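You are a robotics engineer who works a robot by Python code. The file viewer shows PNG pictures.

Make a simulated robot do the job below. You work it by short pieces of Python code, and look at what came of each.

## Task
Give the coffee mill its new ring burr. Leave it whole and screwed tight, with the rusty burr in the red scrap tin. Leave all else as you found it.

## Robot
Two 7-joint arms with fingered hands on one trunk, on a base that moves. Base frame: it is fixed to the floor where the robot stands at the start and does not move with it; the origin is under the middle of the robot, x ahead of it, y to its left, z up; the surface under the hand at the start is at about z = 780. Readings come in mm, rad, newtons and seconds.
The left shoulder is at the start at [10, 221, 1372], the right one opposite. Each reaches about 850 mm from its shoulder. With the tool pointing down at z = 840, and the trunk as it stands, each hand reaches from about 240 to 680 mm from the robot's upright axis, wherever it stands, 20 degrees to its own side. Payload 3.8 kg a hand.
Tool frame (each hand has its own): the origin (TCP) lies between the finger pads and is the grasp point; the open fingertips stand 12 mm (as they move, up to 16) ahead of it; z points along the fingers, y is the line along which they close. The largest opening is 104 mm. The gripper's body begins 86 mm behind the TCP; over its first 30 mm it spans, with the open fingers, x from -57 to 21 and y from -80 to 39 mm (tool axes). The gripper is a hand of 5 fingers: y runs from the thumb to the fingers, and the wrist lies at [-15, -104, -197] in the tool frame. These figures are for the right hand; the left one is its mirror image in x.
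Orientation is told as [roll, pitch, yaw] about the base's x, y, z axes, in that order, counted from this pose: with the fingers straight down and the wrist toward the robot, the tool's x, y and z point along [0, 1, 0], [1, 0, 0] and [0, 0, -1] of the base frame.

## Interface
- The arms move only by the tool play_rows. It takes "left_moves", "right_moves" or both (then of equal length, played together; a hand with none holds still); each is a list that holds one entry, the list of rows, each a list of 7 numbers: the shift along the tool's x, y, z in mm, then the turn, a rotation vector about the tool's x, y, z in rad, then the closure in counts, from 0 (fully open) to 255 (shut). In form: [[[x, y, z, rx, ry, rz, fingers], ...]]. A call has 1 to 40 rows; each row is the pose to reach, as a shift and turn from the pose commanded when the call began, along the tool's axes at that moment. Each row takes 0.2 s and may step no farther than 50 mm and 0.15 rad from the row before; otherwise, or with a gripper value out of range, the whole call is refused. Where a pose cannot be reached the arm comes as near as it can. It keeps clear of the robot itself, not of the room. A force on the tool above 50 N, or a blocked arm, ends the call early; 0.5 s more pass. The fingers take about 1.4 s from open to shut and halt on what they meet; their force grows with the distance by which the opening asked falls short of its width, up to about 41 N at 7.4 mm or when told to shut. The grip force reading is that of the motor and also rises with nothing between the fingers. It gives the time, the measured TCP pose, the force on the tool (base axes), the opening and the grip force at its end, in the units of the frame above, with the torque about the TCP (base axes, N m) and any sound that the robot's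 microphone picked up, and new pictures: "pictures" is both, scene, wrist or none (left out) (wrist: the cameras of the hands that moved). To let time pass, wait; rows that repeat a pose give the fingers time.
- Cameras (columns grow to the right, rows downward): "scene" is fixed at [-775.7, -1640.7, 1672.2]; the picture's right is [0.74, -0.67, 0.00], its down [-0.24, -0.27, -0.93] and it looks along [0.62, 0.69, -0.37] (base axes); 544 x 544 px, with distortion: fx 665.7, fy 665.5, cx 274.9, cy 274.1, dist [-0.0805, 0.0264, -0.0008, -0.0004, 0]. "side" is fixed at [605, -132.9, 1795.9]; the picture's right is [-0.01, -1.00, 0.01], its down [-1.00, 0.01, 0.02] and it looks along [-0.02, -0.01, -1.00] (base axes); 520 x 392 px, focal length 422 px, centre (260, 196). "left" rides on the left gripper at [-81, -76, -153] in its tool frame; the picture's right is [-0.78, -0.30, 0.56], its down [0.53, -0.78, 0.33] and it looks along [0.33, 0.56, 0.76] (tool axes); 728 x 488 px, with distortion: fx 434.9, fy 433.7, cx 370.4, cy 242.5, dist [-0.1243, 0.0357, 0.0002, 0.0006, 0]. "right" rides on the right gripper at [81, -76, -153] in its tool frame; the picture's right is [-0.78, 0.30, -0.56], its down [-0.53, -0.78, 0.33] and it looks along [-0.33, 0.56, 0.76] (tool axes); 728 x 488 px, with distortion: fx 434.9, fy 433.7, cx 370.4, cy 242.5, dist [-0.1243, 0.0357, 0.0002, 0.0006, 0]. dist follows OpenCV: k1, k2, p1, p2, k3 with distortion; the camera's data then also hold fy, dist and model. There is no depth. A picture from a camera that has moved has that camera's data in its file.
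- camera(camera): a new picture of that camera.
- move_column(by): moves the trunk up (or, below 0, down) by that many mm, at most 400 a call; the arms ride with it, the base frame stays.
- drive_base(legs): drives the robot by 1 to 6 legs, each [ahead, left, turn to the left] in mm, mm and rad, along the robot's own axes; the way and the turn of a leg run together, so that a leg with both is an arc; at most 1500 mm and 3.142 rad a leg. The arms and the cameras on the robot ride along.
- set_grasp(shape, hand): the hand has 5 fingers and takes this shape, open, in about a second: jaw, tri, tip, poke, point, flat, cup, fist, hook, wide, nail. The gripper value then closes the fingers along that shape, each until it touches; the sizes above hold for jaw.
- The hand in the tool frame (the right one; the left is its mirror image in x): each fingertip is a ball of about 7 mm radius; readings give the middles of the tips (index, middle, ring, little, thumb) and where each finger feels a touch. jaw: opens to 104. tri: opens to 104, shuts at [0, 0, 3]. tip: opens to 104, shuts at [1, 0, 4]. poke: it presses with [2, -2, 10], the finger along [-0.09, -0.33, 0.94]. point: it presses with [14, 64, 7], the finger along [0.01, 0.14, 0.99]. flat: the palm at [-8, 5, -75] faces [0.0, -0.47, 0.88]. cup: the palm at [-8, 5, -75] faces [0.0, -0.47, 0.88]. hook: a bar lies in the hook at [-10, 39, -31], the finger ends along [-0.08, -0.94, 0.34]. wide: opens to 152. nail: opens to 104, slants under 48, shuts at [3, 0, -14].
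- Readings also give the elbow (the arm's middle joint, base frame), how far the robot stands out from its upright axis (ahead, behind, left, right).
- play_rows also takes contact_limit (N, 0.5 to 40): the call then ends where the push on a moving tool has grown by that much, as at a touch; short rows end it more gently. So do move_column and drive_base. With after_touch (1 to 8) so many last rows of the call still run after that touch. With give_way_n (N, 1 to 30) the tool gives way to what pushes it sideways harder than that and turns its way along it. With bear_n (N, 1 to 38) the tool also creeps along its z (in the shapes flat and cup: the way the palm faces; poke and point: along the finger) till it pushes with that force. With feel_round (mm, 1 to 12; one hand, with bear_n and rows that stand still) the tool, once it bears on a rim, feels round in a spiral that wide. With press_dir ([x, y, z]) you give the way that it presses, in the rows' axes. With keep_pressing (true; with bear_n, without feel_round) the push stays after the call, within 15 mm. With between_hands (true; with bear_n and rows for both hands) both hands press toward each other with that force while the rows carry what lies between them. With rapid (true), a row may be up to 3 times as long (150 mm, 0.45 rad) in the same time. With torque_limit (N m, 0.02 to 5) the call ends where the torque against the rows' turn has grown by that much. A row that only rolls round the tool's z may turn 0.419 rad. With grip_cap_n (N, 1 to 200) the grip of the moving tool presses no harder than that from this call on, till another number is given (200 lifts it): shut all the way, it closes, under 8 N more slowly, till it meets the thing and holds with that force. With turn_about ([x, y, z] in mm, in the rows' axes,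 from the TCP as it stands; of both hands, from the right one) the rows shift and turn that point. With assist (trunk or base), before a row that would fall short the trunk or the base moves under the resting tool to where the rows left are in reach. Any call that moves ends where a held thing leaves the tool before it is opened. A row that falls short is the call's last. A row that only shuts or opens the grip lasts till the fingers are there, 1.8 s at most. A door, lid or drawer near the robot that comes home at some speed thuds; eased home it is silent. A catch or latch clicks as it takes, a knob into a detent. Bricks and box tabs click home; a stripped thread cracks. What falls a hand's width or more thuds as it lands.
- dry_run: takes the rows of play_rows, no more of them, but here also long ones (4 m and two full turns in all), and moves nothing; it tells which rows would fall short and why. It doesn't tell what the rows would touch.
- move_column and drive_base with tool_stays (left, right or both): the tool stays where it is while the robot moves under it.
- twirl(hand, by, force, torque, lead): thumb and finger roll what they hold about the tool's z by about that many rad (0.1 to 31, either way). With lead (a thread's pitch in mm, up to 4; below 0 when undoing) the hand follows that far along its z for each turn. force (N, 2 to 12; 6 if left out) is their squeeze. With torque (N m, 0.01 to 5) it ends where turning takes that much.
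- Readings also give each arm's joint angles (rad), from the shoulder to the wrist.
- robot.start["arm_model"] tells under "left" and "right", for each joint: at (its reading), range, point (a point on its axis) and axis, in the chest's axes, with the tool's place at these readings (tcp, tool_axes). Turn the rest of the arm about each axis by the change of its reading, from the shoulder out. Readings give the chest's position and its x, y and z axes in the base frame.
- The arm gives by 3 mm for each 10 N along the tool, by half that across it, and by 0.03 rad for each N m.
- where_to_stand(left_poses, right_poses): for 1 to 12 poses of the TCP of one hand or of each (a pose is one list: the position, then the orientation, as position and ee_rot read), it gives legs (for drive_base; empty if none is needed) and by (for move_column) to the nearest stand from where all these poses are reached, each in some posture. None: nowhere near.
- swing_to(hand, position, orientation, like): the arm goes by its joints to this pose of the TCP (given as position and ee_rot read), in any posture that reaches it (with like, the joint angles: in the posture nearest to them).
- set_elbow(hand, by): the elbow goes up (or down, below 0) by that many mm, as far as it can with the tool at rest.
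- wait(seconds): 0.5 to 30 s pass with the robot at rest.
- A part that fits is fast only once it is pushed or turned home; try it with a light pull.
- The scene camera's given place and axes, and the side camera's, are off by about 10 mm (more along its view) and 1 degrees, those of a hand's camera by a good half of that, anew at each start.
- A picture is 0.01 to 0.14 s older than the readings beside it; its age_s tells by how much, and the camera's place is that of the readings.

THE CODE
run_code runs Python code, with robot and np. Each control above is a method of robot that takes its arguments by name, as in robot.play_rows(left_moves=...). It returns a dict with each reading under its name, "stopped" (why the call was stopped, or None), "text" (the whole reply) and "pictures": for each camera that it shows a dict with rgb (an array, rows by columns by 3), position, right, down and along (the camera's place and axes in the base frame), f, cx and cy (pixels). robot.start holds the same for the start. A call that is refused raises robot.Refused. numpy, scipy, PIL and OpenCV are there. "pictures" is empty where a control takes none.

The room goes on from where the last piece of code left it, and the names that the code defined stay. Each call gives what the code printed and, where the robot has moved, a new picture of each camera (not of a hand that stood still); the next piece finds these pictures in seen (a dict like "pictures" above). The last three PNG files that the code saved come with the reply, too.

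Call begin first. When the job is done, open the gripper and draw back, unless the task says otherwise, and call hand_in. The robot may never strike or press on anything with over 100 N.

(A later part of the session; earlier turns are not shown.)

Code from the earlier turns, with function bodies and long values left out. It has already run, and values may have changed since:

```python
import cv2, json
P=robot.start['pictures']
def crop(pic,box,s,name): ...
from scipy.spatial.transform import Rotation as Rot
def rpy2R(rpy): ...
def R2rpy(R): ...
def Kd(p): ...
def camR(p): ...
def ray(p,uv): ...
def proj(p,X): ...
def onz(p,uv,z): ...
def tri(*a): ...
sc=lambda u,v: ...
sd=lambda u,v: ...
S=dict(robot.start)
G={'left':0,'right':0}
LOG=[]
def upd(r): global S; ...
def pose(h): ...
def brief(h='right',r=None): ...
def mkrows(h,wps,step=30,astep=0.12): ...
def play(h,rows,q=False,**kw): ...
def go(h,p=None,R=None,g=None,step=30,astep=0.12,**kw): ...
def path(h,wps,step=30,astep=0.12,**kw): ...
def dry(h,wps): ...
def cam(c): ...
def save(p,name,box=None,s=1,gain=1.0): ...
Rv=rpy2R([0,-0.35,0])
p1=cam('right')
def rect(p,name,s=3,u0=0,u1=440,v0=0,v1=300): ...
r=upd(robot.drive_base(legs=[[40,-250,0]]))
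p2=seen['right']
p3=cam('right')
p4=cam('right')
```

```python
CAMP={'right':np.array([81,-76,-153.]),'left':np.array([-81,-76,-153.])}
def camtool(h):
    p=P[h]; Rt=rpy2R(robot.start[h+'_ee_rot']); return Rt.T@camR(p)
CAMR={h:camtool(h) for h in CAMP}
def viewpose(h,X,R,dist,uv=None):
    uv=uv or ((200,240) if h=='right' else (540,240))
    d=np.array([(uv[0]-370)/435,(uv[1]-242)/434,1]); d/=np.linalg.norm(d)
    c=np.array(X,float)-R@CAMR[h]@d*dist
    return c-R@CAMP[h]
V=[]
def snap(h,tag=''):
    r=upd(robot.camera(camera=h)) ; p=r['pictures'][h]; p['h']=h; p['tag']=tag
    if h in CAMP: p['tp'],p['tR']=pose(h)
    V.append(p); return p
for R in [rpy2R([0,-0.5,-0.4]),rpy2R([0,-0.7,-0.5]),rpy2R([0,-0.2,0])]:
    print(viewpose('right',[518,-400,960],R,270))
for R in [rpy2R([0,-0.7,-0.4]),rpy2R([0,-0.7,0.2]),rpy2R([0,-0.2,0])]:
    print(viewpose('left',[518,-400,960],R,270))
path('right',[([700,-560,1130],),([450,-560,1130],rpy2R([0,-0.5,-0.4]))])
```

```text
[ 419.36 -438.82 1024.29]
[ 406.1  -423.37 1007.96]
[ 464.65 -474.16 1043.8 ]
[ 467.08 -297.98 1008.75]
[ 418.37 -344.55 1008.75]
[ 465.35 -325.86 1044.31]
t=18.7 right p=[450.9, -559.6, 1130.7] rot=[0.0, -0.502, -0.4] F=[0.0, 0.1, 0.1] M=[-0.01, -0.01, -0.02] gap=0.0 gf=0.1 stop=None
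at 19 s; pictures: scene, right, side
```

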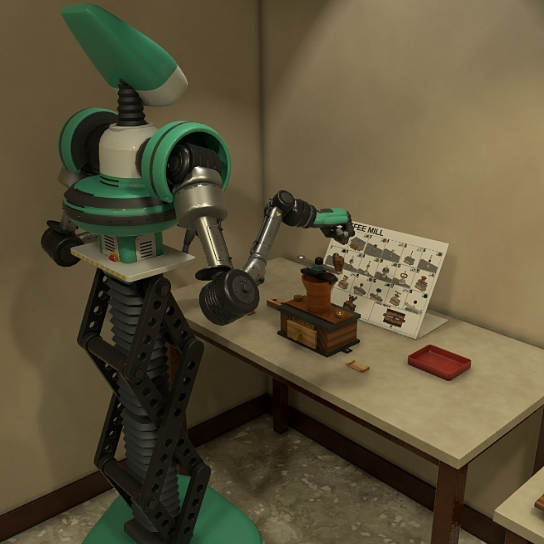

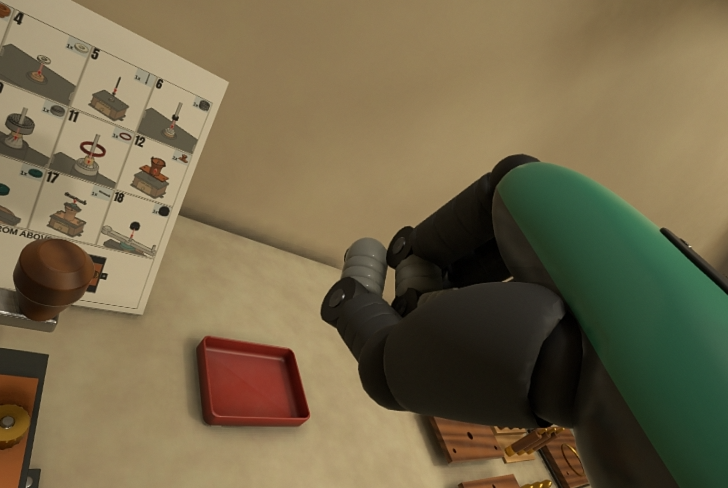

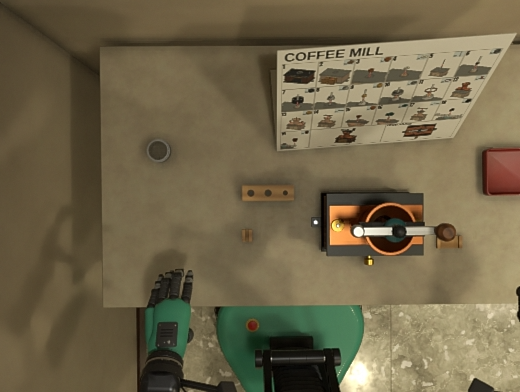

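```python
dry('right',[([410,-450,1080],),([410,-440,1024],)])
path('right',[([410,-450,1080],),([410,-440,1024],)])
p=snap('right'); save(p,'a.png',(0,40,400,488),2.5,1.4)
print(S['right_elbow'],S['right_joint angles'])
```

```text
every row is in reach
right fingertips at the last pose, as now bent (base frame): [[381.0, -421.0, 1071.0], [374.0, -435.0, 1071.0], [365.0, -448.0, 1074.0], [357.0, -457.0, 1078.0], [422.0, -423.0, 1050.0]]
t=19.6 right p=[438.5, -522.3, 1111.8] rot=[-0.001, -0.504, -0.401] F=[0.6, 0.8, -0.4] M=[-0.01, 0.01, -0.03] gap=0.0 gf=0.0 stop=None
[-6.7, -630.3, 1132.6] [-0.346, 0.593, -0.148, 2.512, -0.403, -1.274, 0.951]
at 20 s; pictures: scene, right, side, a.png
```

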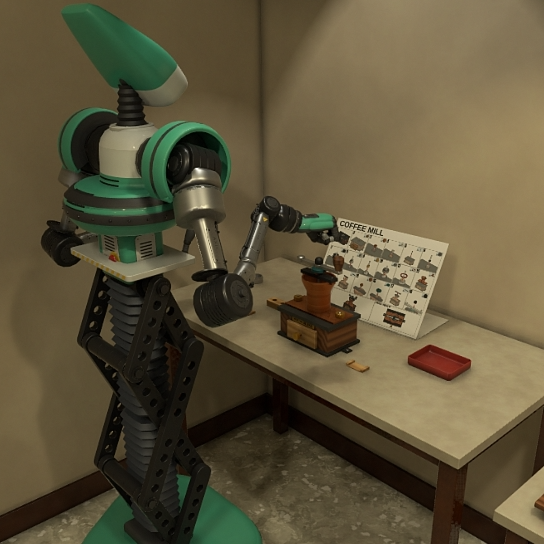

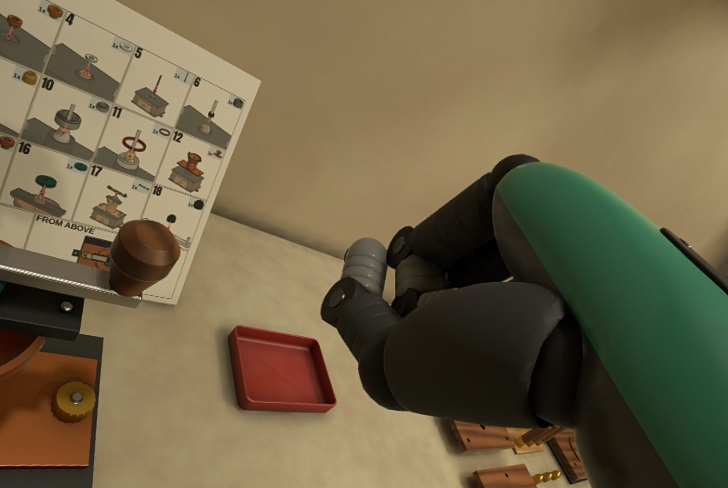

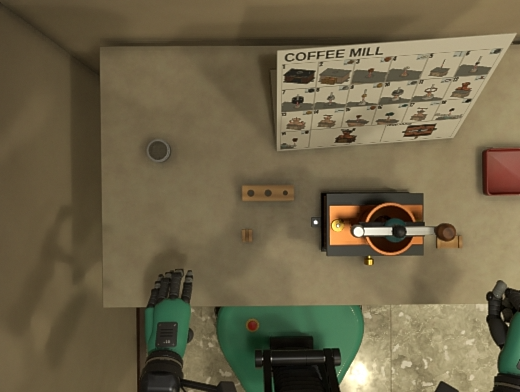

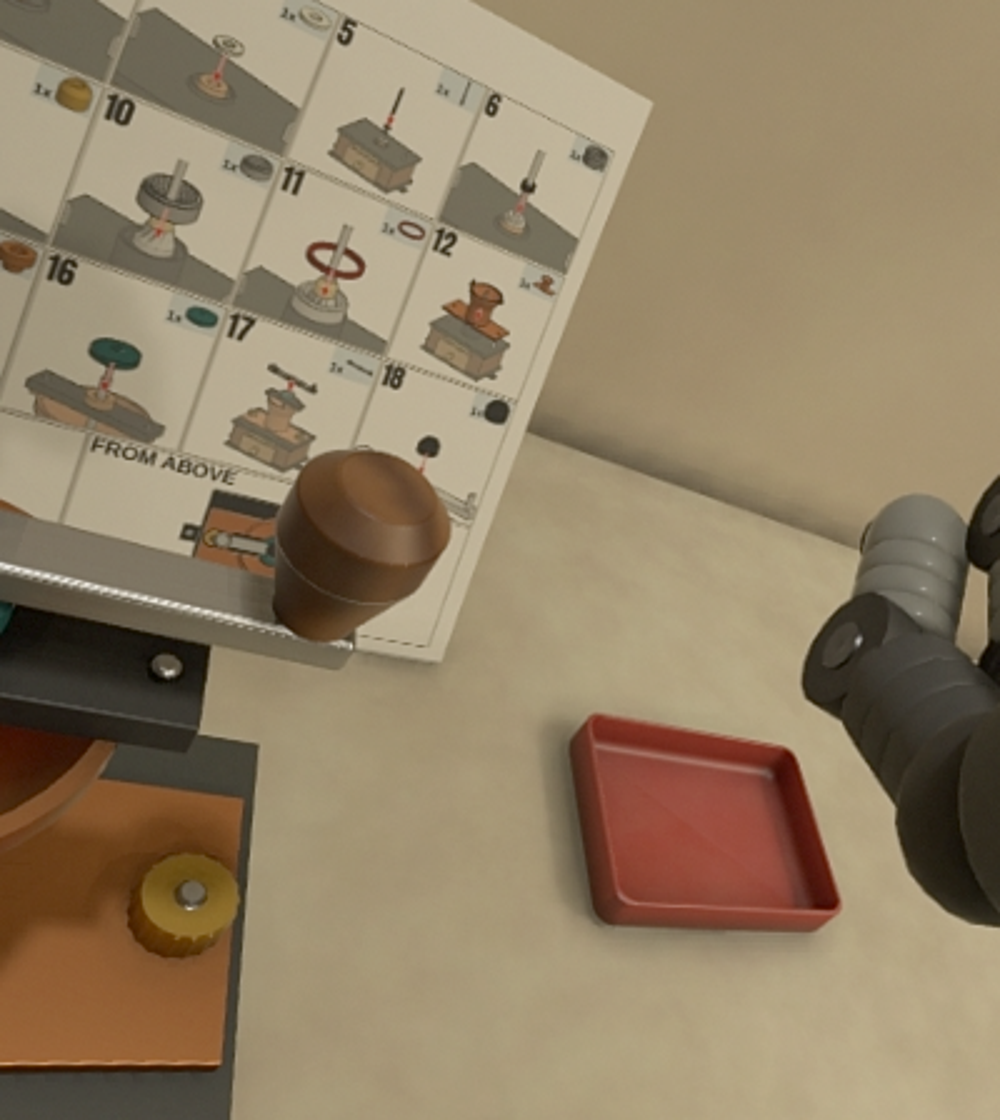

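```python
print(LOG[-2])
KNOWN=('time_s','left_','right_','trunk travel','robot x','stands out','chest ','at ','right joints allow','left joints allow')
def extra(r):
    for l in r['text'].split('\n'):
        if l and not l.startswith(KNOWN): print('  >>',l)
        elif 'touch' in l.split(':')[0]: print('  >>',l)
def play(h,rows,q=False,**kw):
    r=upd(robot.play_rows(**{h+'_moves':[rows]},**kw)); G[h]=rows[-1][6]
    if not q: brief(h)
    extra(r); return r
r=upd(robot.drive_base(legs=[[-110,0,0]])); brief(); extra(r); print(S['robot x, y, heading'])
```

```text
time_s: 19.6
left_position: [389.3, 2.2, 980.4]
left_ee_rot: [0.0, -0.001, 0.002]
left_ft_force: [0.0, 0.0, 0.3]
left_moment: [-0.01, 0.01, -0.01]
left_finger_gap: 103.4
left_grip_force: 0.0
left_shape: jaw
left_fingertips: [[-6.2, 57.6, 3.3], [10.8, 58.9, 3.1], [28.4, 60.5, 0.0], [42.8, 56.5, -19.0], [0.0, -58.2, 1.8]]
left_joint angles: [-0.401, 0.239, 0.082, 2.306, 0.199, -1.257, 0.106]
left_elbow: [-32.8, 44.6, 1099.9]
right_position: [438.5, -522.3, 1111.8]
right_ee_rot: [-0.001, -0.504, -0.401]
right_ft_force: [0.6, 0.8, -0.4]
right_moment: [-0.01, 0.01, -0.03]
right_finger_gap: 0.0
right_grip_force: 0.0
right_shape: fist
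right_fingertips: [[6.4, -6.1, -56.4], [-10.4, -6.5, -56.7], [-25.2, -8.8, -62.5], [-37.0, -10.2, -67.9], [19.6, 17.4, -20.4]]
right_joint angles: [-0.346, 0.593, -0.148, 2.512, -0.403, -1.274, 0.951]
right_elbow: [-6.7, -630.3, 1132.6]
right hand out of reach, approached as far as the arm can: row 2 (row 2: joint 4 at its end (1 is at the shoulder); short by 9.0 mm and 0.0 rad)
right joints allow a turn about the tool's z of: [1.571, 0.0]
trunk travel left (down, up): [-442.0, 15.0]
robot x, y, heading: [35.3, -251.1, 0.0]
stands out: [426.0, 352.0, 351.0, 453.0]
chest position: [9.1, -249.4, 1371.2]
chest axes: [[1.0, 0.0, -0.0011], [0.0, 1.0, 0.0], [0.0011, 0.0, 1.0]]
t=21.4 right p=[327.4, -521.6, 1113.1] rot=[-0.001, -0.501, -0.405] F=[0.0, -1.0, -0.5] M=[0.03, 0.02, 0.0] gap=0.0 gf=0.2 stop=None
[-74.5, -251.7, 0.004]
at 21 s; pictures: scene, right, left, side
```

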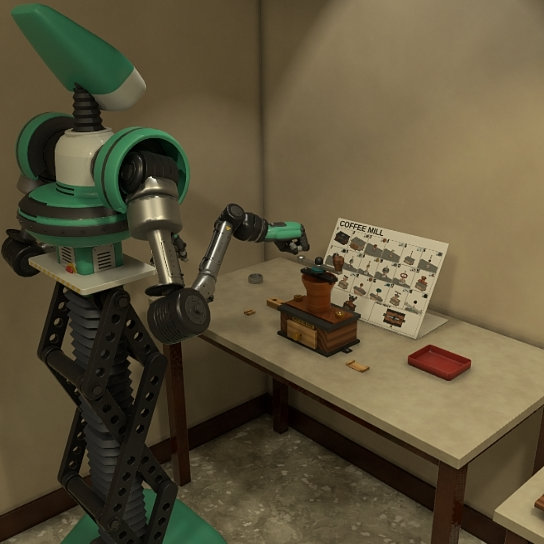

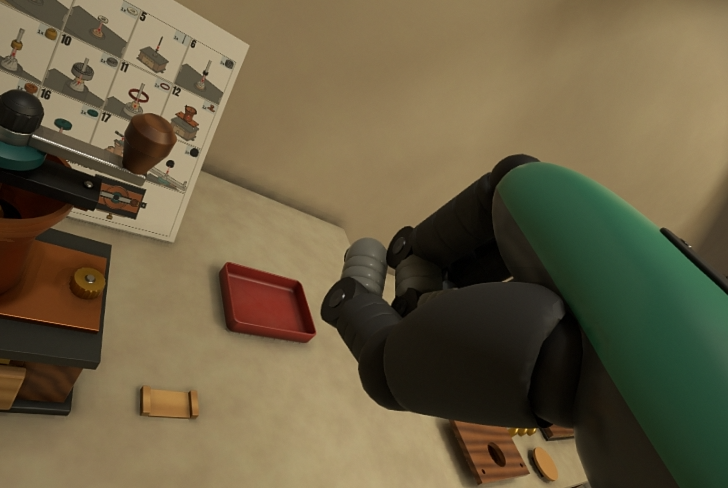

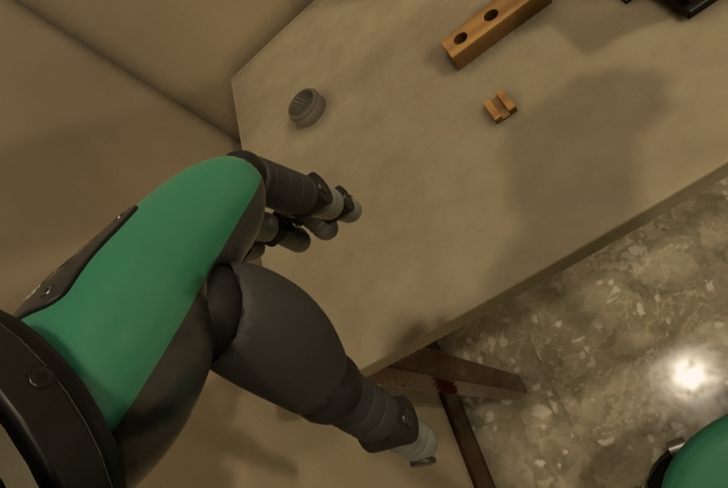

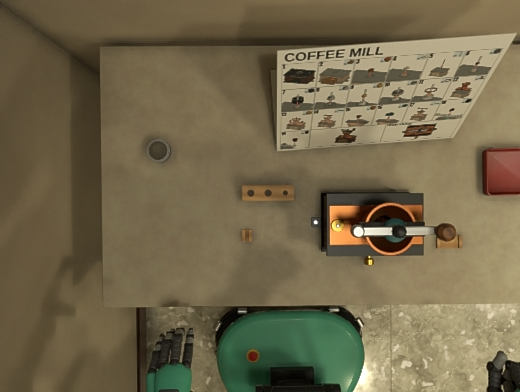

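```python
path('right',[([410,-440,1024],)])
p=snap('right','A'); save(p,'a.png',(0,40,400,488),2.5,1.5)
R=rpy2R([0,-0.95,-0.4]); t=viewpose('right',[518,-400,980],R,260,(200,220)); print(t)
path('right',[(t,R)])
p=snap('right','B'); save(p,'b.png',(0,40,400,488),2.5,1.5)
print(S['right_elbow'],S['right_joint angles'])
```

```text
t=23.1 right p=[410.2, -440.9, 1023.5] rot=[-0.001, -0.503, -0.405] F=[0.5, 0.1, 0.3] M=[-0.01, -0.01, 0.02] gap=0.0 gf=0.1 stop=None
[ 405.57 -439.74  993.76]
t=24.3 right p=[406.0, -439.7, 992.0] rot=[-0.003, -0.943, -0.401] F=[0.3, -0.2, 0.1] M=[-0.03, -0.01, 0.02] gap=0.0 gf=0.0 stop=None
[-63.3, -555.9, 1092.5] [-0.101, 0.36, -0.623, 1.749, -1.431, -1.058, 1.716]
at 24 s; pictures: scene, right, side, a.png, b.png
```

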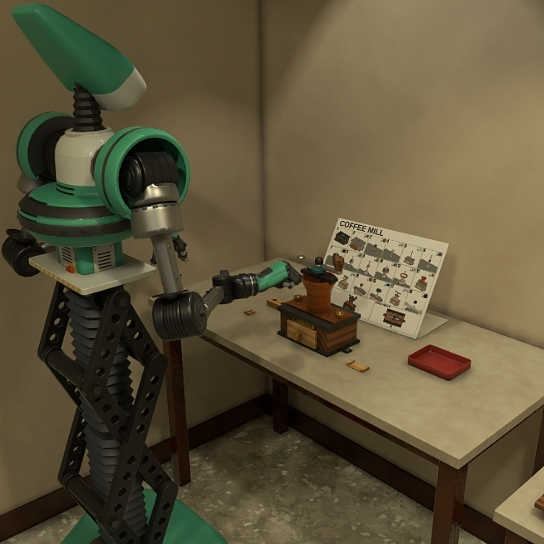

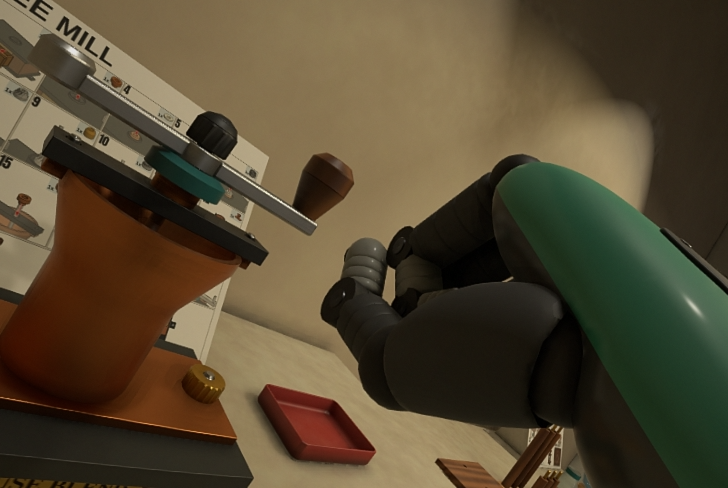

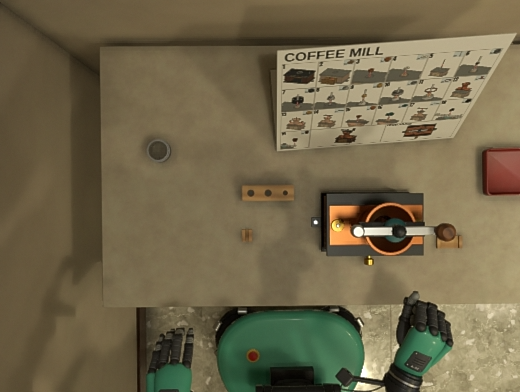

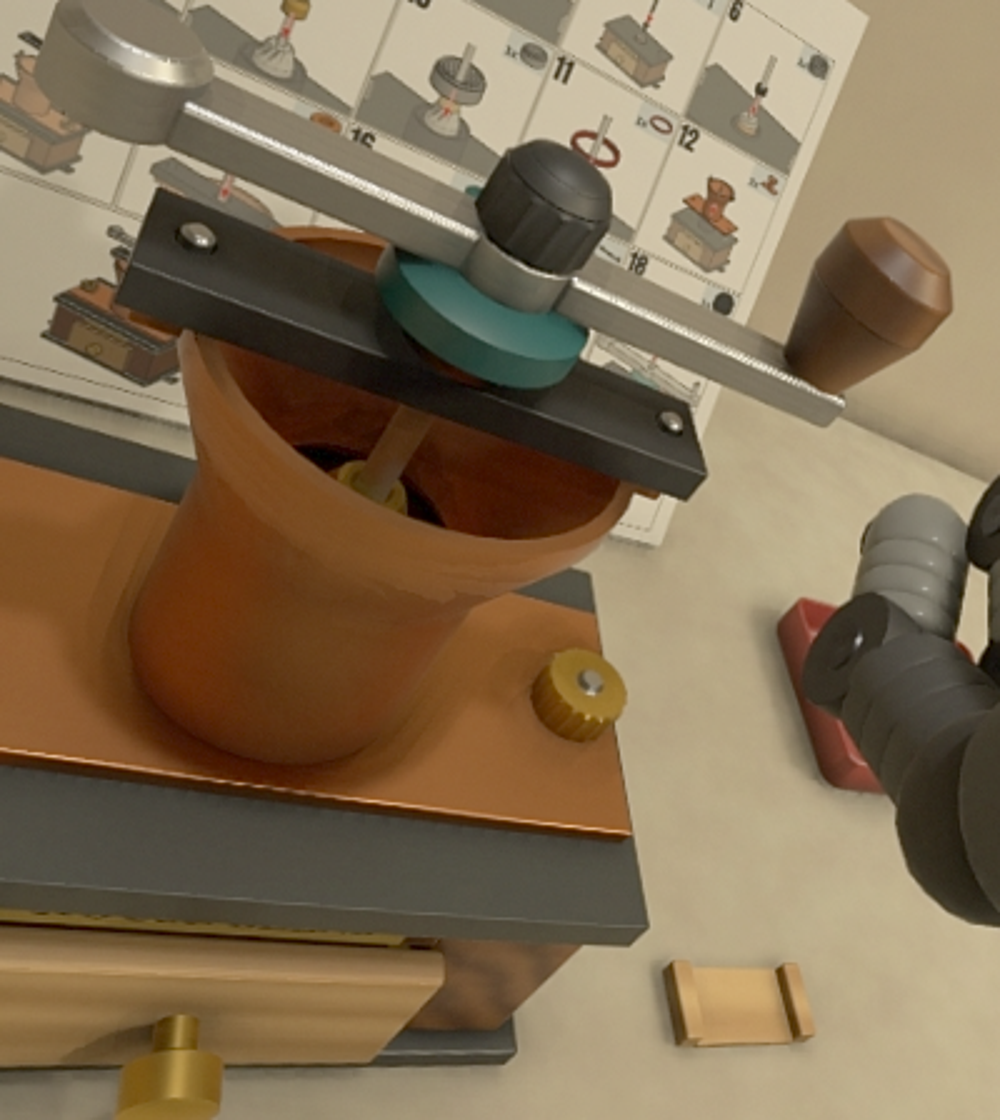

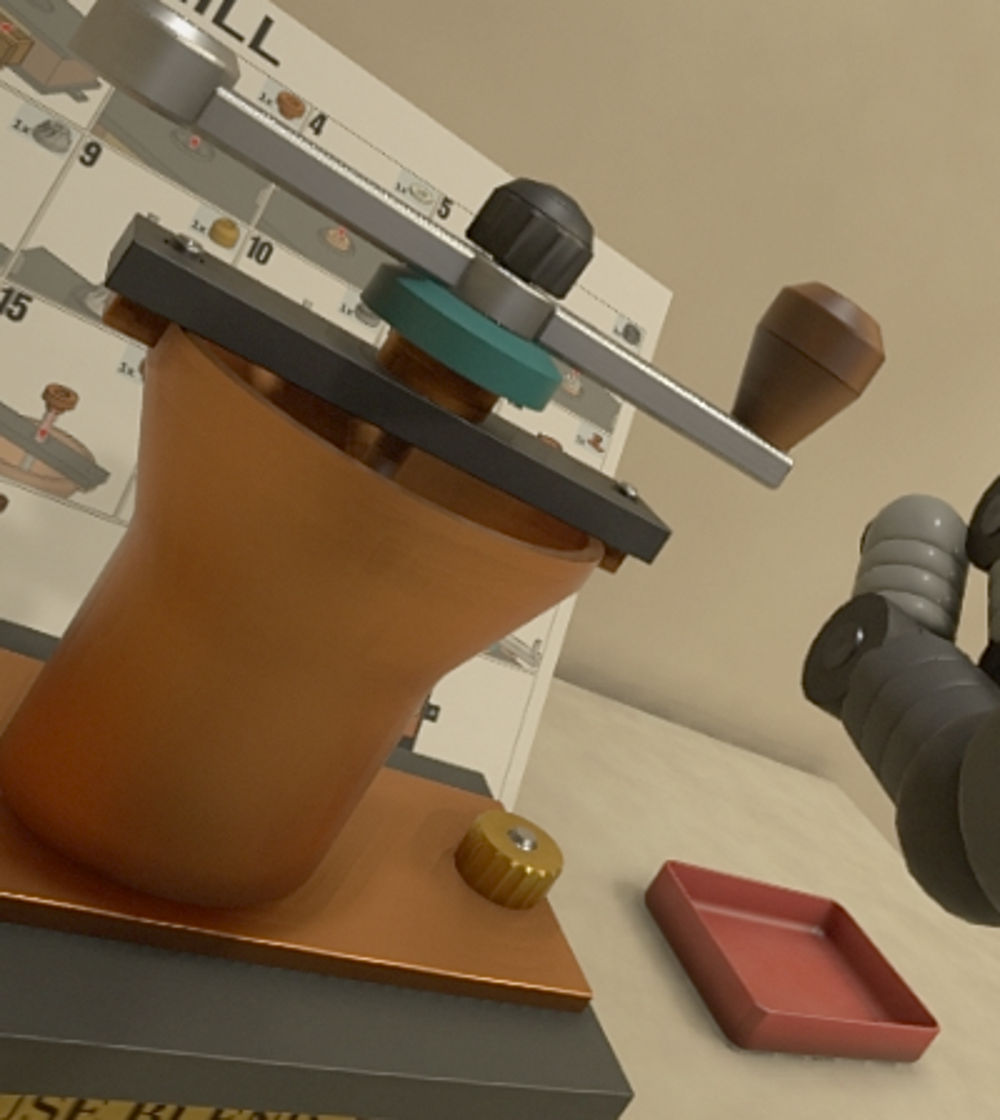

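```python
path('right',[([400,-450,1100],rpy2R([0,-0.4,-0.3]))])
ims=[]
for rpy,dist,uv in [([0,-0.3,-0.9],310,(200,200)),([0,0,-0.5],320,(200,250)),([0,0,0],310,(200,250)),([0,-0.1,0.6],310,(220,150)),([0.3,-0.3,0.3],320,(200,200)),([-0.3,-0.2,0],340,(200,250))]:
    R=rpy2R(rpy); t=viewpose('right',[518,-400,960],R,dist,uv)
    while t[2]<1085: dist+=5; t=viewpose('right',[518,-400,960],R,dist,uv)
    path('right',[(t,R)]); p=snap('right','cal'); ims.append(p['rgb'][:,:480])
save(np.vstack([np.hstack(ims[:3]),np.hstack(ims[3:])]),'a.png',gain=1.4)
```

```text
t=25.8 right p=[400.6, -450.8, 1101.2] rot=[-0.001, -0.405, -0.292] F=[0.6, 0.4, -0.3] M=[0.01, 0.01, -0.01] gap=0.0 gf=0.1 stop=None
t=27.5 right p=[362.7, -343.8, 1088.0] rot=[0.003, -0.303, -0.91] F=[0.3, -0.1, 0.7] M=[-0.01, 0.01, 0.04] gap=0.0 gf=0.0 stop=None
t=29.0 right p=[439.3, -436.5, 1099.4] rot=[0.004, 0.007, -0.493] F=[0.0, 0.5, 0.2] M=[0.0, -0.03, 0.01] gap=0.0 gf=0.0 stop=None
t=30.8 right p=[471.6, -470.0, 1092.3] rot=[-0.002, -0.001, -0.004] F=[-0.4, 1.3, -0.2] M=[0.0, 0.02, 0.0] gap=0.0 gf=0.0 stop=None
t=32.4 right p=[453.4, -561.4, 1087.8] rot=[0.0, -0.101, 0.604] F=[0.1, -1.2, 0.7] M=[0.03, 0.0, -0.01] gap=0.0 gf=0.2 stop=None
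t=33.7 right p=[402.2, -589.8, 1087.3] rot=[0.298, -0.3, 0.297] F=[-0.4, -0.5, 0.9] M=[-0.02, -0.03, 0.0] gap=0.0 gf=0.0 stop=None
t=35.7 right p=[425.9, -418.5, 1118.7] rot=[-0.302, -0.193, -0.004] F=[0.0, 0.0, -0.2] M=[-0.01, -0.01, -0.01] gap=0.0 gf=0.1 stop=None
at 36 s; pictures: scene, right, side, a.png
```

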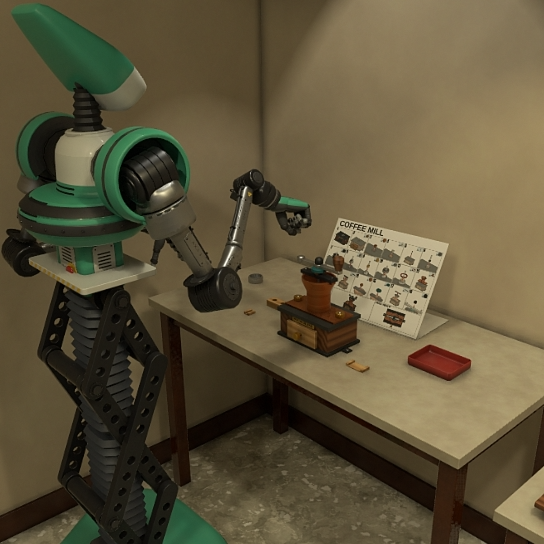

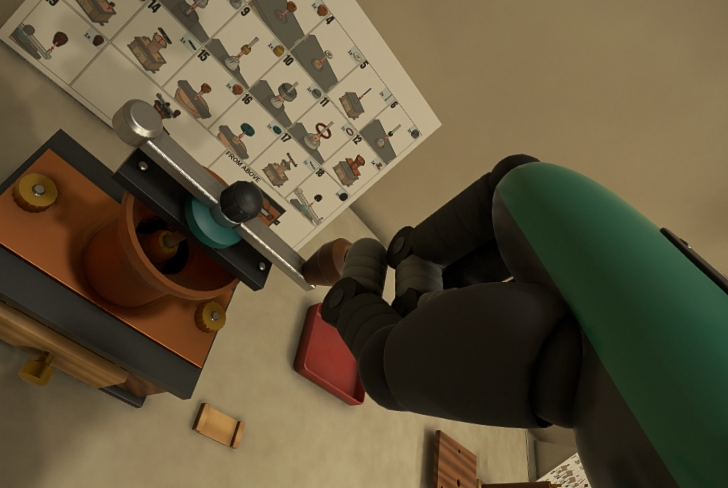

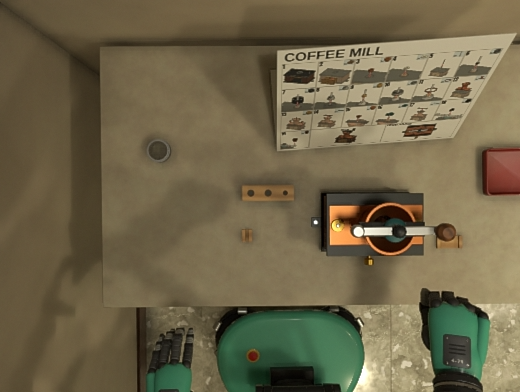

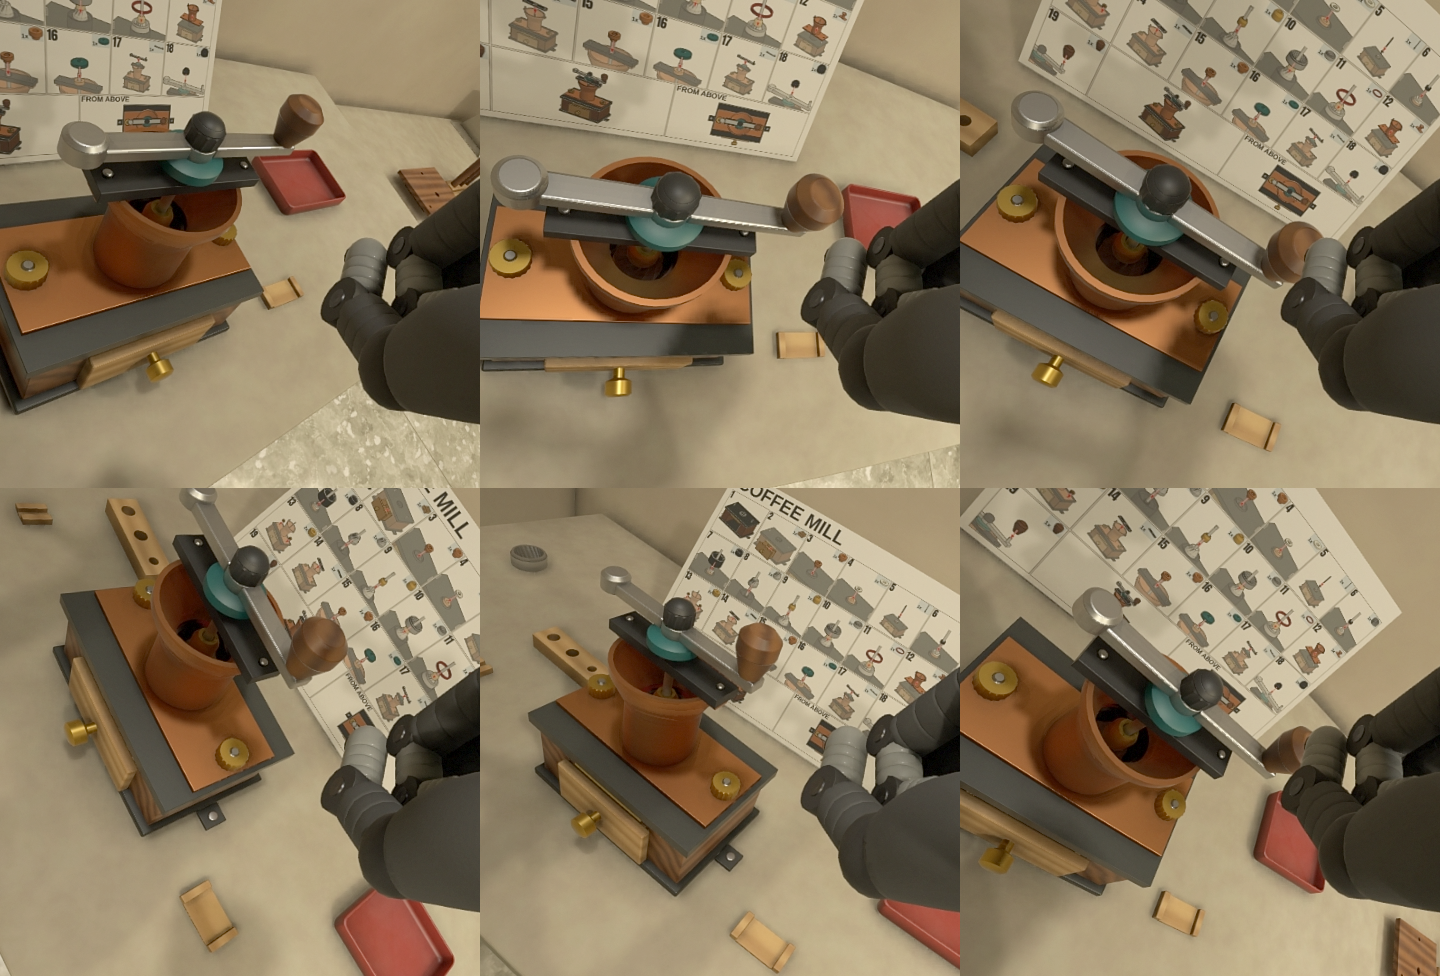

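```python
from scipy.optimize import least_squares
import itertools,time
def corr(p,c):
    q=dict(p); Rc=camR(p); U,_,Vt=np.linalg.svd(Rc); Rc=U@Vt
    q['position']=np.array(p['position'])+Rc@c[3:6]; Rn=Rc@Rot.from_rotvec(c[:3]).as_matrix()
    q['right'],q['down'],q['along']=Rn.T; return q
def und(p,uv):
    K,d=Kd(p); return cv2.undistortPointsIter(np.array(uv,float).reshape(-1,1,2),K,d,None,None,(3,50,1e-9)).reshape(-1,2)
def calib(views,maskfn):
    sift=cv2.SIFT_create(3000,contrastThreshold=0.02); F=[]
    for p in views:
        g=cv2.cvtColor(p['rgb'],cv2.COLOR_RGB2GRAY); g=cv2.resize(g,None,fx=2,fy=2,interpolation=cv2.INTER_CUBIC)
        k,d=sift.detectAndCompute(g,None); uv=(np.array([a.pt for a in k])-0.25+0.5)/2-0.5
        m=maskfn(uv); F.append((uv[m],d[m],und(p,uv[m])))
    I=[];J=[];A=[];B=[]
    bf=cv2.BFMatcher()
    for i,j in itertools.combinations(range(len(views)),2):
        ms=[a for a,b in bf.knnMatch(F[i][1],F[j][1],k=2) if a.distance<0.7*b.distance]
        if len(ms)<12: continue
        a=F[i][2][[m.queryIdx for m in ms]]; b=F[j][2][[m.trainIdx for m in ms]]
        H,inl=cv2.findHomography(a,b,cv2.RANSAC,1.0/435)
        if H is None or inl.sum()<12: continue
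        inl=np.where(inl.ravel())[0][:60]
        for t in inl: I.append(i);J.append(j);A.append(a[t]);B.append(b[t])
    I,J=np.array(I),np.array(J);A=np.c_[A,np.ones(len(A))];B=np.c_[B,np.ones(len(B))]
    n=len(views)
    def res(x):
        cs=[corr(corr(p,x[:6]),x[9+6*i:15+6*i]) for i,p in enumerate(views)]
        Rs=np.array([camR(c) for c in cs]);Ts=np.array([c['position'] for c in cs])
        nn=np.array([1,x[6],x[7]]); d=np.einsum('nij,nj->ni',Rs[I],A); o=Ts[I]
        s=(x[8]-(o-[780,-400,900])@nn)/(d@nn); X=o+d*s[:,None]
        Xc=np.einsum('nji,nj->ni',Rs[J],X-Ts[J]); e=(Xc[:,:2]/Xc[:,2:]-B[:,:2])*435/0.4
        pv=x[9:].reshape(-1,6)/[0.0007,0.0007,0.0007,0.25,0.25,0.25]
        return np.r_[e.ravel()*0.3,pv.ravel(),x[:3]/0.012,x[3:6]/6]
    x0=np.zeros(9+6*n);x0[6]=0.06;x0[7]=-0.6
    s=least_squares(res,x0,x_scale='jac')
    e=s.fun[:2*len(I)]*0.4/0.3
    cov=np.linalg.inv(s.jac.T@s.jac)
    print('pairs',len(I),'rms px',np.sqrt((e**2).mean()),'c',s.x[:3]*1000,s.x[3:6],'sd',np.sqrt(np.diag(cov))[:6]*[1e3,1e3,1e3,1,1,1],'plane',s.x[6:9])
    print(s.x[9:].reshape(-1,6)*[1e3,1e3,1e3,1,1,1])
    return s.x
maskR=lambda uv:~((uv[:,0]>310)&(uv[:,1]>225))&~((uv[:,0]>400)&(uv[:,1]>145))
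xr=calib(V+[p1,p2,p3,p4],maskR)
```

```text
pairs 3632 rms px 18.57390521256836 c [ 12.66 -69.08  27.53] [55.67 26.88 56.2 ] sd [0.5  0.58 0.72 0.37 0.45 0.4 ] plane [-0.12 -0.41 30.73]
[[ -16.22    8.41   11.89    1.21   -0.57    5.09]
 [  -0.01    9.75   -9.63    4.      3.71   -5.6 ]
 [ -28.28    8.04   -5.68   -1.23    3.63    1.99]
 [   3.82   -1.92   10.89    0.9    -0.86   -1.1 ]
 [  16.55    6.34    2.35   -1.77   -5.49    2.11]
 [   1.19   21.     -7.14   -2.54   -3.24   -1.89]
 [ -28.04   21.56   -6.8    -0.32   -2.37   -0.47]
 [ -16.46   44.26   -3.27    0.06   -7.61    0.35]
 [  -2.48    8.02  -15.46    0.34    3.79   -5.98]
 [   6.26   11.04  -40.86   -3.97   -5.32   -2.87]
 [ -15.07   30.03   28.41   -8.86    2.45    7.77]
 [  -1.49    5.49    0.96  -21.88   -2.86    0.31]
 [  80.28 -172.26   34.42   34.18   14.8     0.37]]
at 36 s; pictures: none, as the robot has not moved
```

```python
def calib(views,maskfn,c0=np.zeros(6),plane=(0.05,-0.62,-2),gate=25):
    sift=cv2.SIFT_create(3000,contrastThreshold=0.02); F=[]
    for p in views:
        g=cv2.cvtColor(p['rgb'],cv2.COLOR_RGB2GRAY); g=cv2.resize(g,None,fx=2,fy=2,interpolation=cv2.INTER_CUBIC)
        k,d=sift.detectAndCompute(g,None); uv=(np.array([a.pt for a in k])-0.25+0.5)/2-0.5
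        m=maskfn(uv); F.append((uv[m],d[m],und(p,uv[m])))
    I=[];J=[];A=[];B=[]
    bf=cv2.BFMatcher(); nn0=np.array([1,plane[0],plane[1]])
    for i,j in itertools.combinations(range(len(views)),2):
        ms=[a for a,b in bf.knnMatch(F[i][1],F[j][1],k=2) if a.distance<0.75*b.distance]
        if len(ms)<12: continue
        a=F[i][2][[m.queryIdx for m in ms]]; b=F[j][2][[m.trainIdx for m in ms]]
        ci,cj=corr(views[i],c0),corr(views[j],c0)
        d=np.c_[a,np.ones(len(a))]@camR(ci).T; o=ci['position']; X=o+d*((plane[2]-(o-[780,-400,900])@nn0)/(d@nn0))[:,None]
        Xc=(X-cj['position'])@camR(cj); ok=(np.linalg.norm(Xc[:,:2]/Xc[:,2:]-b,axis=1)*435<gate)&(X[:,2]>780)&(X[:,2]<1040)&(X[:,1]<-165)&(X[:,1]>-620)
        a,b=a[ok],b[ok]
        if len(a)<12: continue
        H,inl=cv2.findHomography(a,b,cv2.RANSAC,1.0/435)
        if H is None or inl.sum()<12: continue
        inl=np.random.permutation(np.where(inl.ravel())[0])[:50]
        for t in inl: I.append(i);J.append(j);A.append(a[t]);B.append(b[t])
    I,J=np.array(I),np.array(J);A=np.c_[A,np.ones(len(A))];B=np.c_[B,np.ones(len(B))]
    n=len(views)
    def res(x):
        cs=[corr(corr(p,x[:6]),x[9+6*i:15+6*i]) for i,p in enumerate(views)]
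        Rs=np.array([camR(c) for c in cs]);Ts=np.array([c['position'] for c in cs])
        nn=np.array([1,x[6],x[7]]); d=np.einsum('nij,nj->ni',Rs[I],A); o=Ts[I]
        s=(x[8]-(o-[780,-400,900])@nn)/(d@nn); X=o+d*s[:,None]
        Xc=np.einsum('nji,nj->ni',Rs[J],X-Ts[J]); e=(Xc[:,:2]/Xc[:,2:]-B[:,:2])*435/0.4
        pv=x[9:].reshape(-1,6)/[0.0007,0.0007,0.0007,0.25,0.25,0.25]
        return np.r_[e.ravel()*0.3,pv.ravel(),x[:3]/0.012,x[3:6]/6]
    x0=np.zeros(9+6*n);x0[6:9]=plane;x0[:6]=c0
    s=least_squares(res,x0,x_scale='jac')
    e=s.fun[:2*len(I)]*0.4/0.3
    cov=np.linalg.inv(s.jac.T@s.jac)
    print('pairs',len(I),np.bincount(np.r_[I,J]),'rms px',np.sqrt((e**2).mean()),'c',s.x[:3]*1000,s.x[3:6],'sd',np.sqrt(np.diag(cov))[:6]*[1e3,1e3,1e3,1,1,1],'plane',s.x[6:9])
    print(s.x[9:].reshape(-1,6)*[1e3,1e3,1e3,1,1,1])
    return s.x
xr=calib(V+[p1,p2,p3,p4],maskR)
```

```text
pairs 2933 [550 524 391 426 430 563 518 507 565 148 600 276 368] rms px 0.3183515726079652 c [-10.08  12.58  -1.06] [ 0.68 -3.38 16.6 ] sd [0.53 0.63 0.74 0.39 0.45 0.4 ] plane [ 0.06 -0.58 -2.84]
[[-0.06  0.83  0.44  0.45  0.05 -0.45]
 [-0.99 -0.08 -0.26 -0.12  0.1   0.33]
 [-0.95  0.18 -1.53 -0.02  0.47  0.25]
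 [ 0.68  0.2   0.53  0.09 -0.16 -0.09]
 [-0.45 -0.61 -0.34 -0.2   0.05  0.22]
 [-0.56 -1.28  0.6  -0.26  0.21 -0.21]
 [-0.39  0.38  0.73  0.08  0.07  0.04]
 [ 0.87 -0.03  2.01  0.04 -0.19 -0.04]
 [ 0.96  1.09 -1.4   0.01 -0.15  0.03]
 [ 0.19 -0.17  0.24  0.09 -0.17 -0.45]
 [-1.13 -0.51 -1.49 -0.16  0.48 -0.23]
 [ 1.21 -1.4  -0.21 -0.5  -0.75 -0.64]
 [ 0.58  1.43  0.68  0.5  -0.01  1.25]]
at 36 s; pictures: none, as the robot has not moved
```

```python
CC={'right':xr[:6].copy(),'left':np.zeros(6)}
def C(p): return corr(p,CC[p.get('h','right')])
VC=[corr(C(p),xr[9+6*i:15+6*i]) for i,p in enumerate(V)]
off=lambda k,u,v:(VC[2+k],(u-480*(k%3),v-488*(k//3)))
print('studL',tri(off(0,27,267),off(1,510,255),off(2,1017,200),off(4,601,683),off(5,999,678),))
print('studR',tri(off(1,740,273),off(2,1213,316),off(3,234,751),off(4,727,785),off(5,1174,804)))
print('pinL',tri(off(0,107,173),off(3,197,554),off(4,628,627),off(5,1103,655),(VC[0],(197/2.5,40+235/2.5)),(VC[1],(190/2.5,40+243/2.5))))
print('pinR',tri(off(0,244,165),off(3,263,661),off(4,722,687),off(5,1222,755),(VC[0],(672/2.5,40+422/2.5)),(VC[1],(628/2.5,40+489/2.5))))
q=dict(P['right']); q['h']='right'; im=q['rgb'].copy(); Rt=rpy2R(robot.start['right_ee_rot']); T=np.array(robot.start['right_position'])
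def draw(p,segs,im=None,col=(0,255,0),s=1):
    im=im if im is not None else cv2.resize(p['rgb'],None,fx=s,fy=s,interpolation=cv2.INTER_CUBIC)
    for X in segs:
        uv=np.atleast_2d(proj(p,X)); uv=(uv+0.5)*s-0.5
        if len(uv)==1: cv2.circle(im,tuple(np.round(uv[0]).astype(int)),2,col,-1)
        else: cv2.polylines(im,[np.round(uv*16).astype(np.int32)],False,col,1,cv2.LINE_AA,4)
    return im
def circ(c,r,n=48,ax=None):
    t=np.linspace(0,2*np.pi,n+1); R=np.eye(3) if ax is None else ax
    return np.array(c,float)+np.c_[r*np.cos(t),r*np.sin(t),0*t]@R.T
tips=[T+Rt@np.array(t) for t in robot.start['right_fingertips']]
im=draw(C(q),[circ(t,7,ax=camR(q)) for t in tips],s=2); im=draw(q,[circ(t,7,ax=camR(q)) for t in tips],im,(255,0,0),s=2)
save(im,'a.png',(500,250,1100,976),1.5,1.5)
```

```text
studL (array([ 494.72, -329.44,  925.69]), array([15.31, 38.09, 57.59, 74.35, 54.7 ]))
studR (array([ 500.25, -472.33,  900.65]), array([32.92, 15.78, 60.29, 37.43, 16.93]))
pinL (array([ 515.85, -371.08, 1012.8 ]), array([35.66, 67.28, 65.55, 36.75, 87.94, 40.6 ]))
pinR (array([ 515.27, -453.96, 1018.7 ]), array([42.39, 57.25, 30.49, 64.78, 93.09, 45.96]))
at 36 s; pictures: a.png
```

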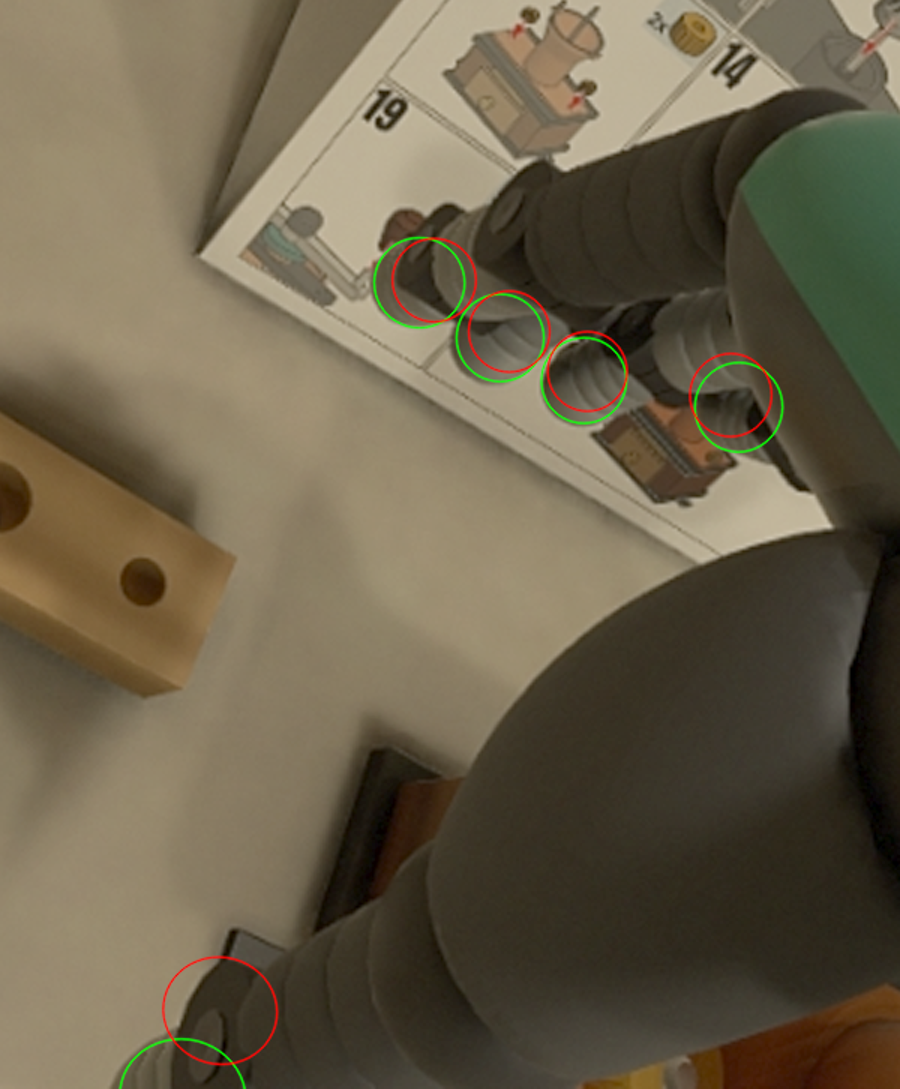

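```python
off=lambda k,u,v:(VC[3+k],(u-480*(k%3),v-488*(k//3)))
vA=lambda u,v:(VC[1],((u+.5)/2.5-.5,40+(v+.5)/2.5-.5)); vB=lambda u,v:(VC[2],((u+.5)/2.5-.5,40+(v+.5)/2.5-.5))
print('studL',tri(off(0,27,267),off(1,510,255),off(2,1017,200),off(4,601,683),off(5,999,678),))
print('studR',tri(off(1,740,273),off(2,1213,316),off(3,234,751),off(4,727,785),off(5,1174,804),vA(591,682),vB(522,838)))
print('pinL',tri(off(0,107,173),off(3,197,554),off(4,628,627),off(5,1103,655),vA(197,235),vB(190,243)))
print('pinR',tri(off(0,244,165),off(3,263,661),off(4,722,687),off(5,1222,755),vA(672,422),vB(628,489)))
print('topFR',tri(vA(648,925),vB(632,1092),off(0,262,294),off(2,1196,397),off(4,691,834)))
print('plateFR',tri(vA(631,832),vB(590,993),off(0,250,264),off(2,1200,364),off(4,699,825),off(3,194,791)))
# orthographic rectification onto the plane x=const through the mill axis
def ortho(p,o,ex,ey,u,v,s=6):
    U,W=np.meshgrid(np.arange(u[0],u[1],1/s),np.arange(v[0],v[1],1/s))
    X=np.array(o,float)+U[...,None]*np.array(ex,float)+W[...,None]*np.array(ey,float)
    uv=proj(p,X.reshape(-1,3)).reshape(*U.shape,2).astype(np.float32)
    return cv2.remap(p['rgb'],uv[...,0],uv[...,1],cv2.INTER_CUBIC)
def gridded(im,u,v,s,lu,lv,st=10,gain=1.5):
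    im=np.clip(255*(im/255.)**(1/gain),0,255).astype(np.uint8); o=im.copy()
    for a in np.arange(np.ceil(u[0]/st)*st,u[1],st):
        x=int(round((a-u[0])*s)); cv2.line(o,(x,0),(x,im.shape[0]),(0,255,255),1); cv2.putText(im,lu(a),(x+2,12),0,0.4,(255,255,0),1);cv2.putText(o,lu(a),(x+2,12),0,0.4,(255,255,0),1)
    for a in np.arange(np.ceil(v[0]/st)*st,v[1],st):
        y=int(round((a-v[0])*s)); cv2.line(o,(0,y),(im.shape[1],y),(0,255,255),1); cv2.putText(im,lv(a),(2,y-2),0,0.4,(255,255,0),1);cv2.putText(o,lv(a),(2,y-2),0,0.4,(255,255,0),1)
    return cv2.addWeighted(im,0.7,o,0.3,0)
def front(p,x,y=(-300,-500),z=(1060,860),s=6,st=10,gain=1.5):
    u=(-y[0],-y[1]);v=(-z[0],-z[1])
    return gridded(ortho(p,[x,0,0],[0,-1,0],[0,0,-1],u,v,s),u,v,s,lambda a:'%d'%-a,lambda a:'%d'%-a,st,gain)
def top(p,z,x=(600,440),y=(-300,-500),s=6,st=10,gain=1.5):
    u=(-y[0],-y[1]);v=(-x[0],-x[1])
    return gridded(ortho(p,[0,0,z],[0,-1,0],[-1,0,0],u,v,s),u,v,s,lambda a:'%d'%-a,lambda a:'%d'%-a,st,gain)
save(front(VC[2],520),'a.png')
```

```text
studL (array([ 528.66, -304.44,  886.97]), array([0.46, 0.43, 0.33, 0.35, 1.09]))
studR (array([ 526.31, -475.56,  889.22]), array([1.11, 0.58, 1.62, 2.45, 0.48, 0.31, 1.48]))
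pinL (array([ 528.7 , -337.99,  982.65]), array([1.44, 5.39, 5.1 , 0.87, 3.14, 5.11]))
pinR (array([ 526.84, -443.16,  986.42]), array([0.85, 0.86, 1.48, 0.94, 0.14, 1.29]))
topFR (array([ 460.5 , -490.55,  874.57]), array([ 3.9 ,  4.  ,  6.54,  5.57, 10.14]))
plateFR (array([ 485.  , -487.38,  877.44]), array([1.97, 0.55, 2.21, 4.21, 4.22, 2.12]))
at 36 s; pictures: a.png
```

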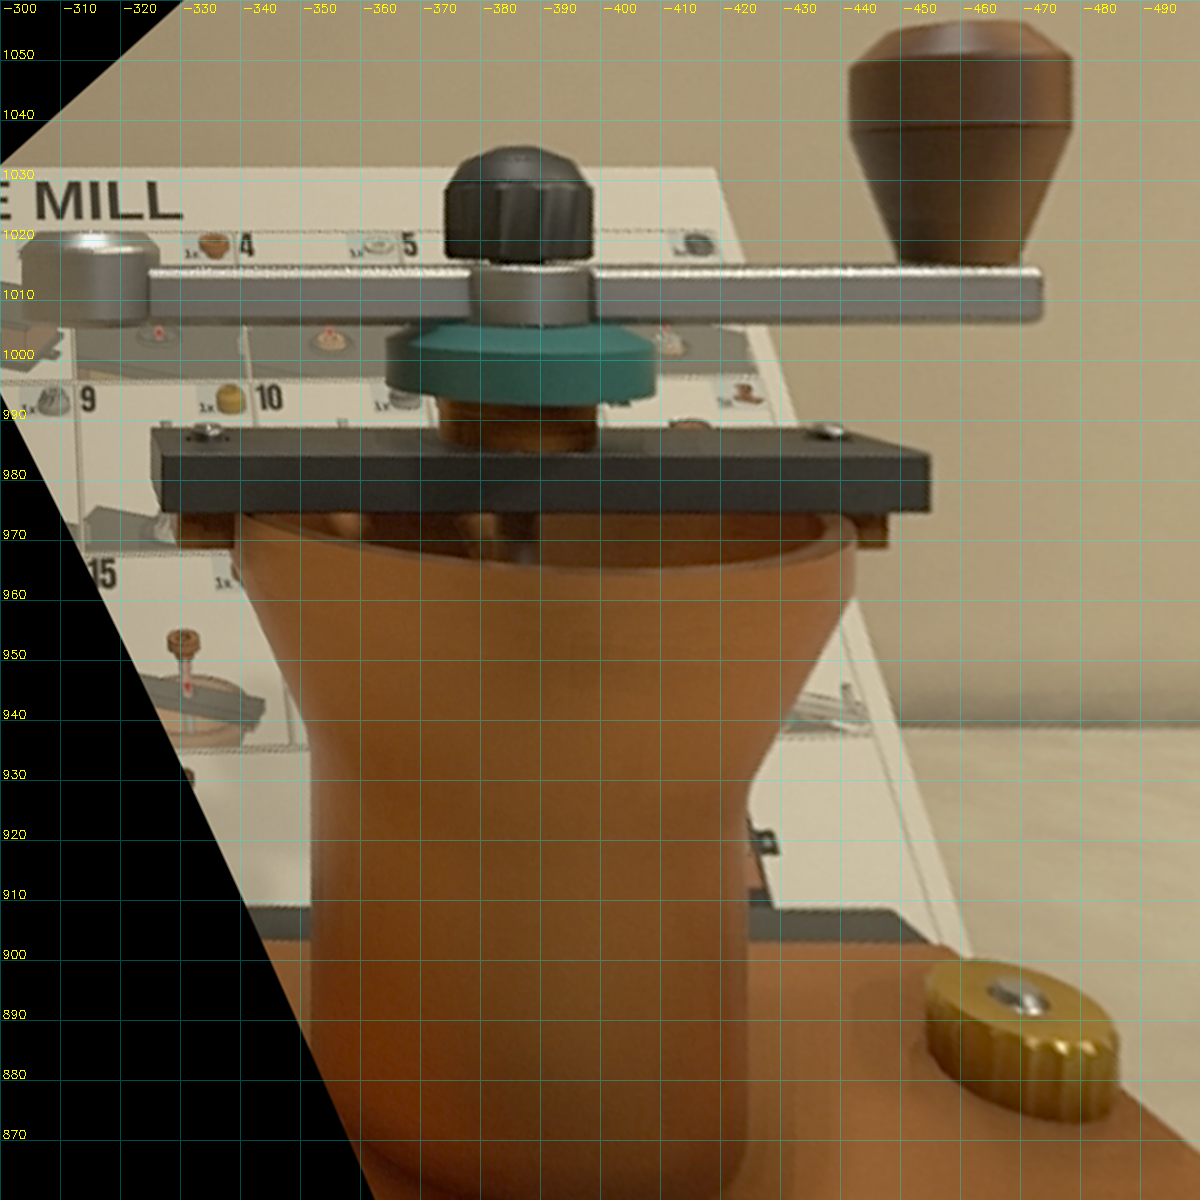

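```python
save(front(VC[2],527.5),'a.png')
def mont(ims,nc): 
    while len(ims)%nc: ims=ims+[0*ims[0]]
    return np.vstack([np.hstack(ims[i:i+nc]) for i in range(0,len(ims),nc)])
save(mont([top(VC[k],889,(550,505),(-282,-327),6) for k in (3,4,5,7,8)]+[top(VC[k],889,(550,505),(-453,-498),6) for k in (1,2,6,7,8)],5),'b.png')
save(mont([top(VC[k],986,(550,505),(-315,-360),6) for k in (1,3,6,7,8)]+[top(VC[k],986,(550,505),(-420,-465),6) for k in (1,3,6,7,8)],5),'c.png')
```

```text
at 36 s; pictures: a.png, b.png, c.png
```

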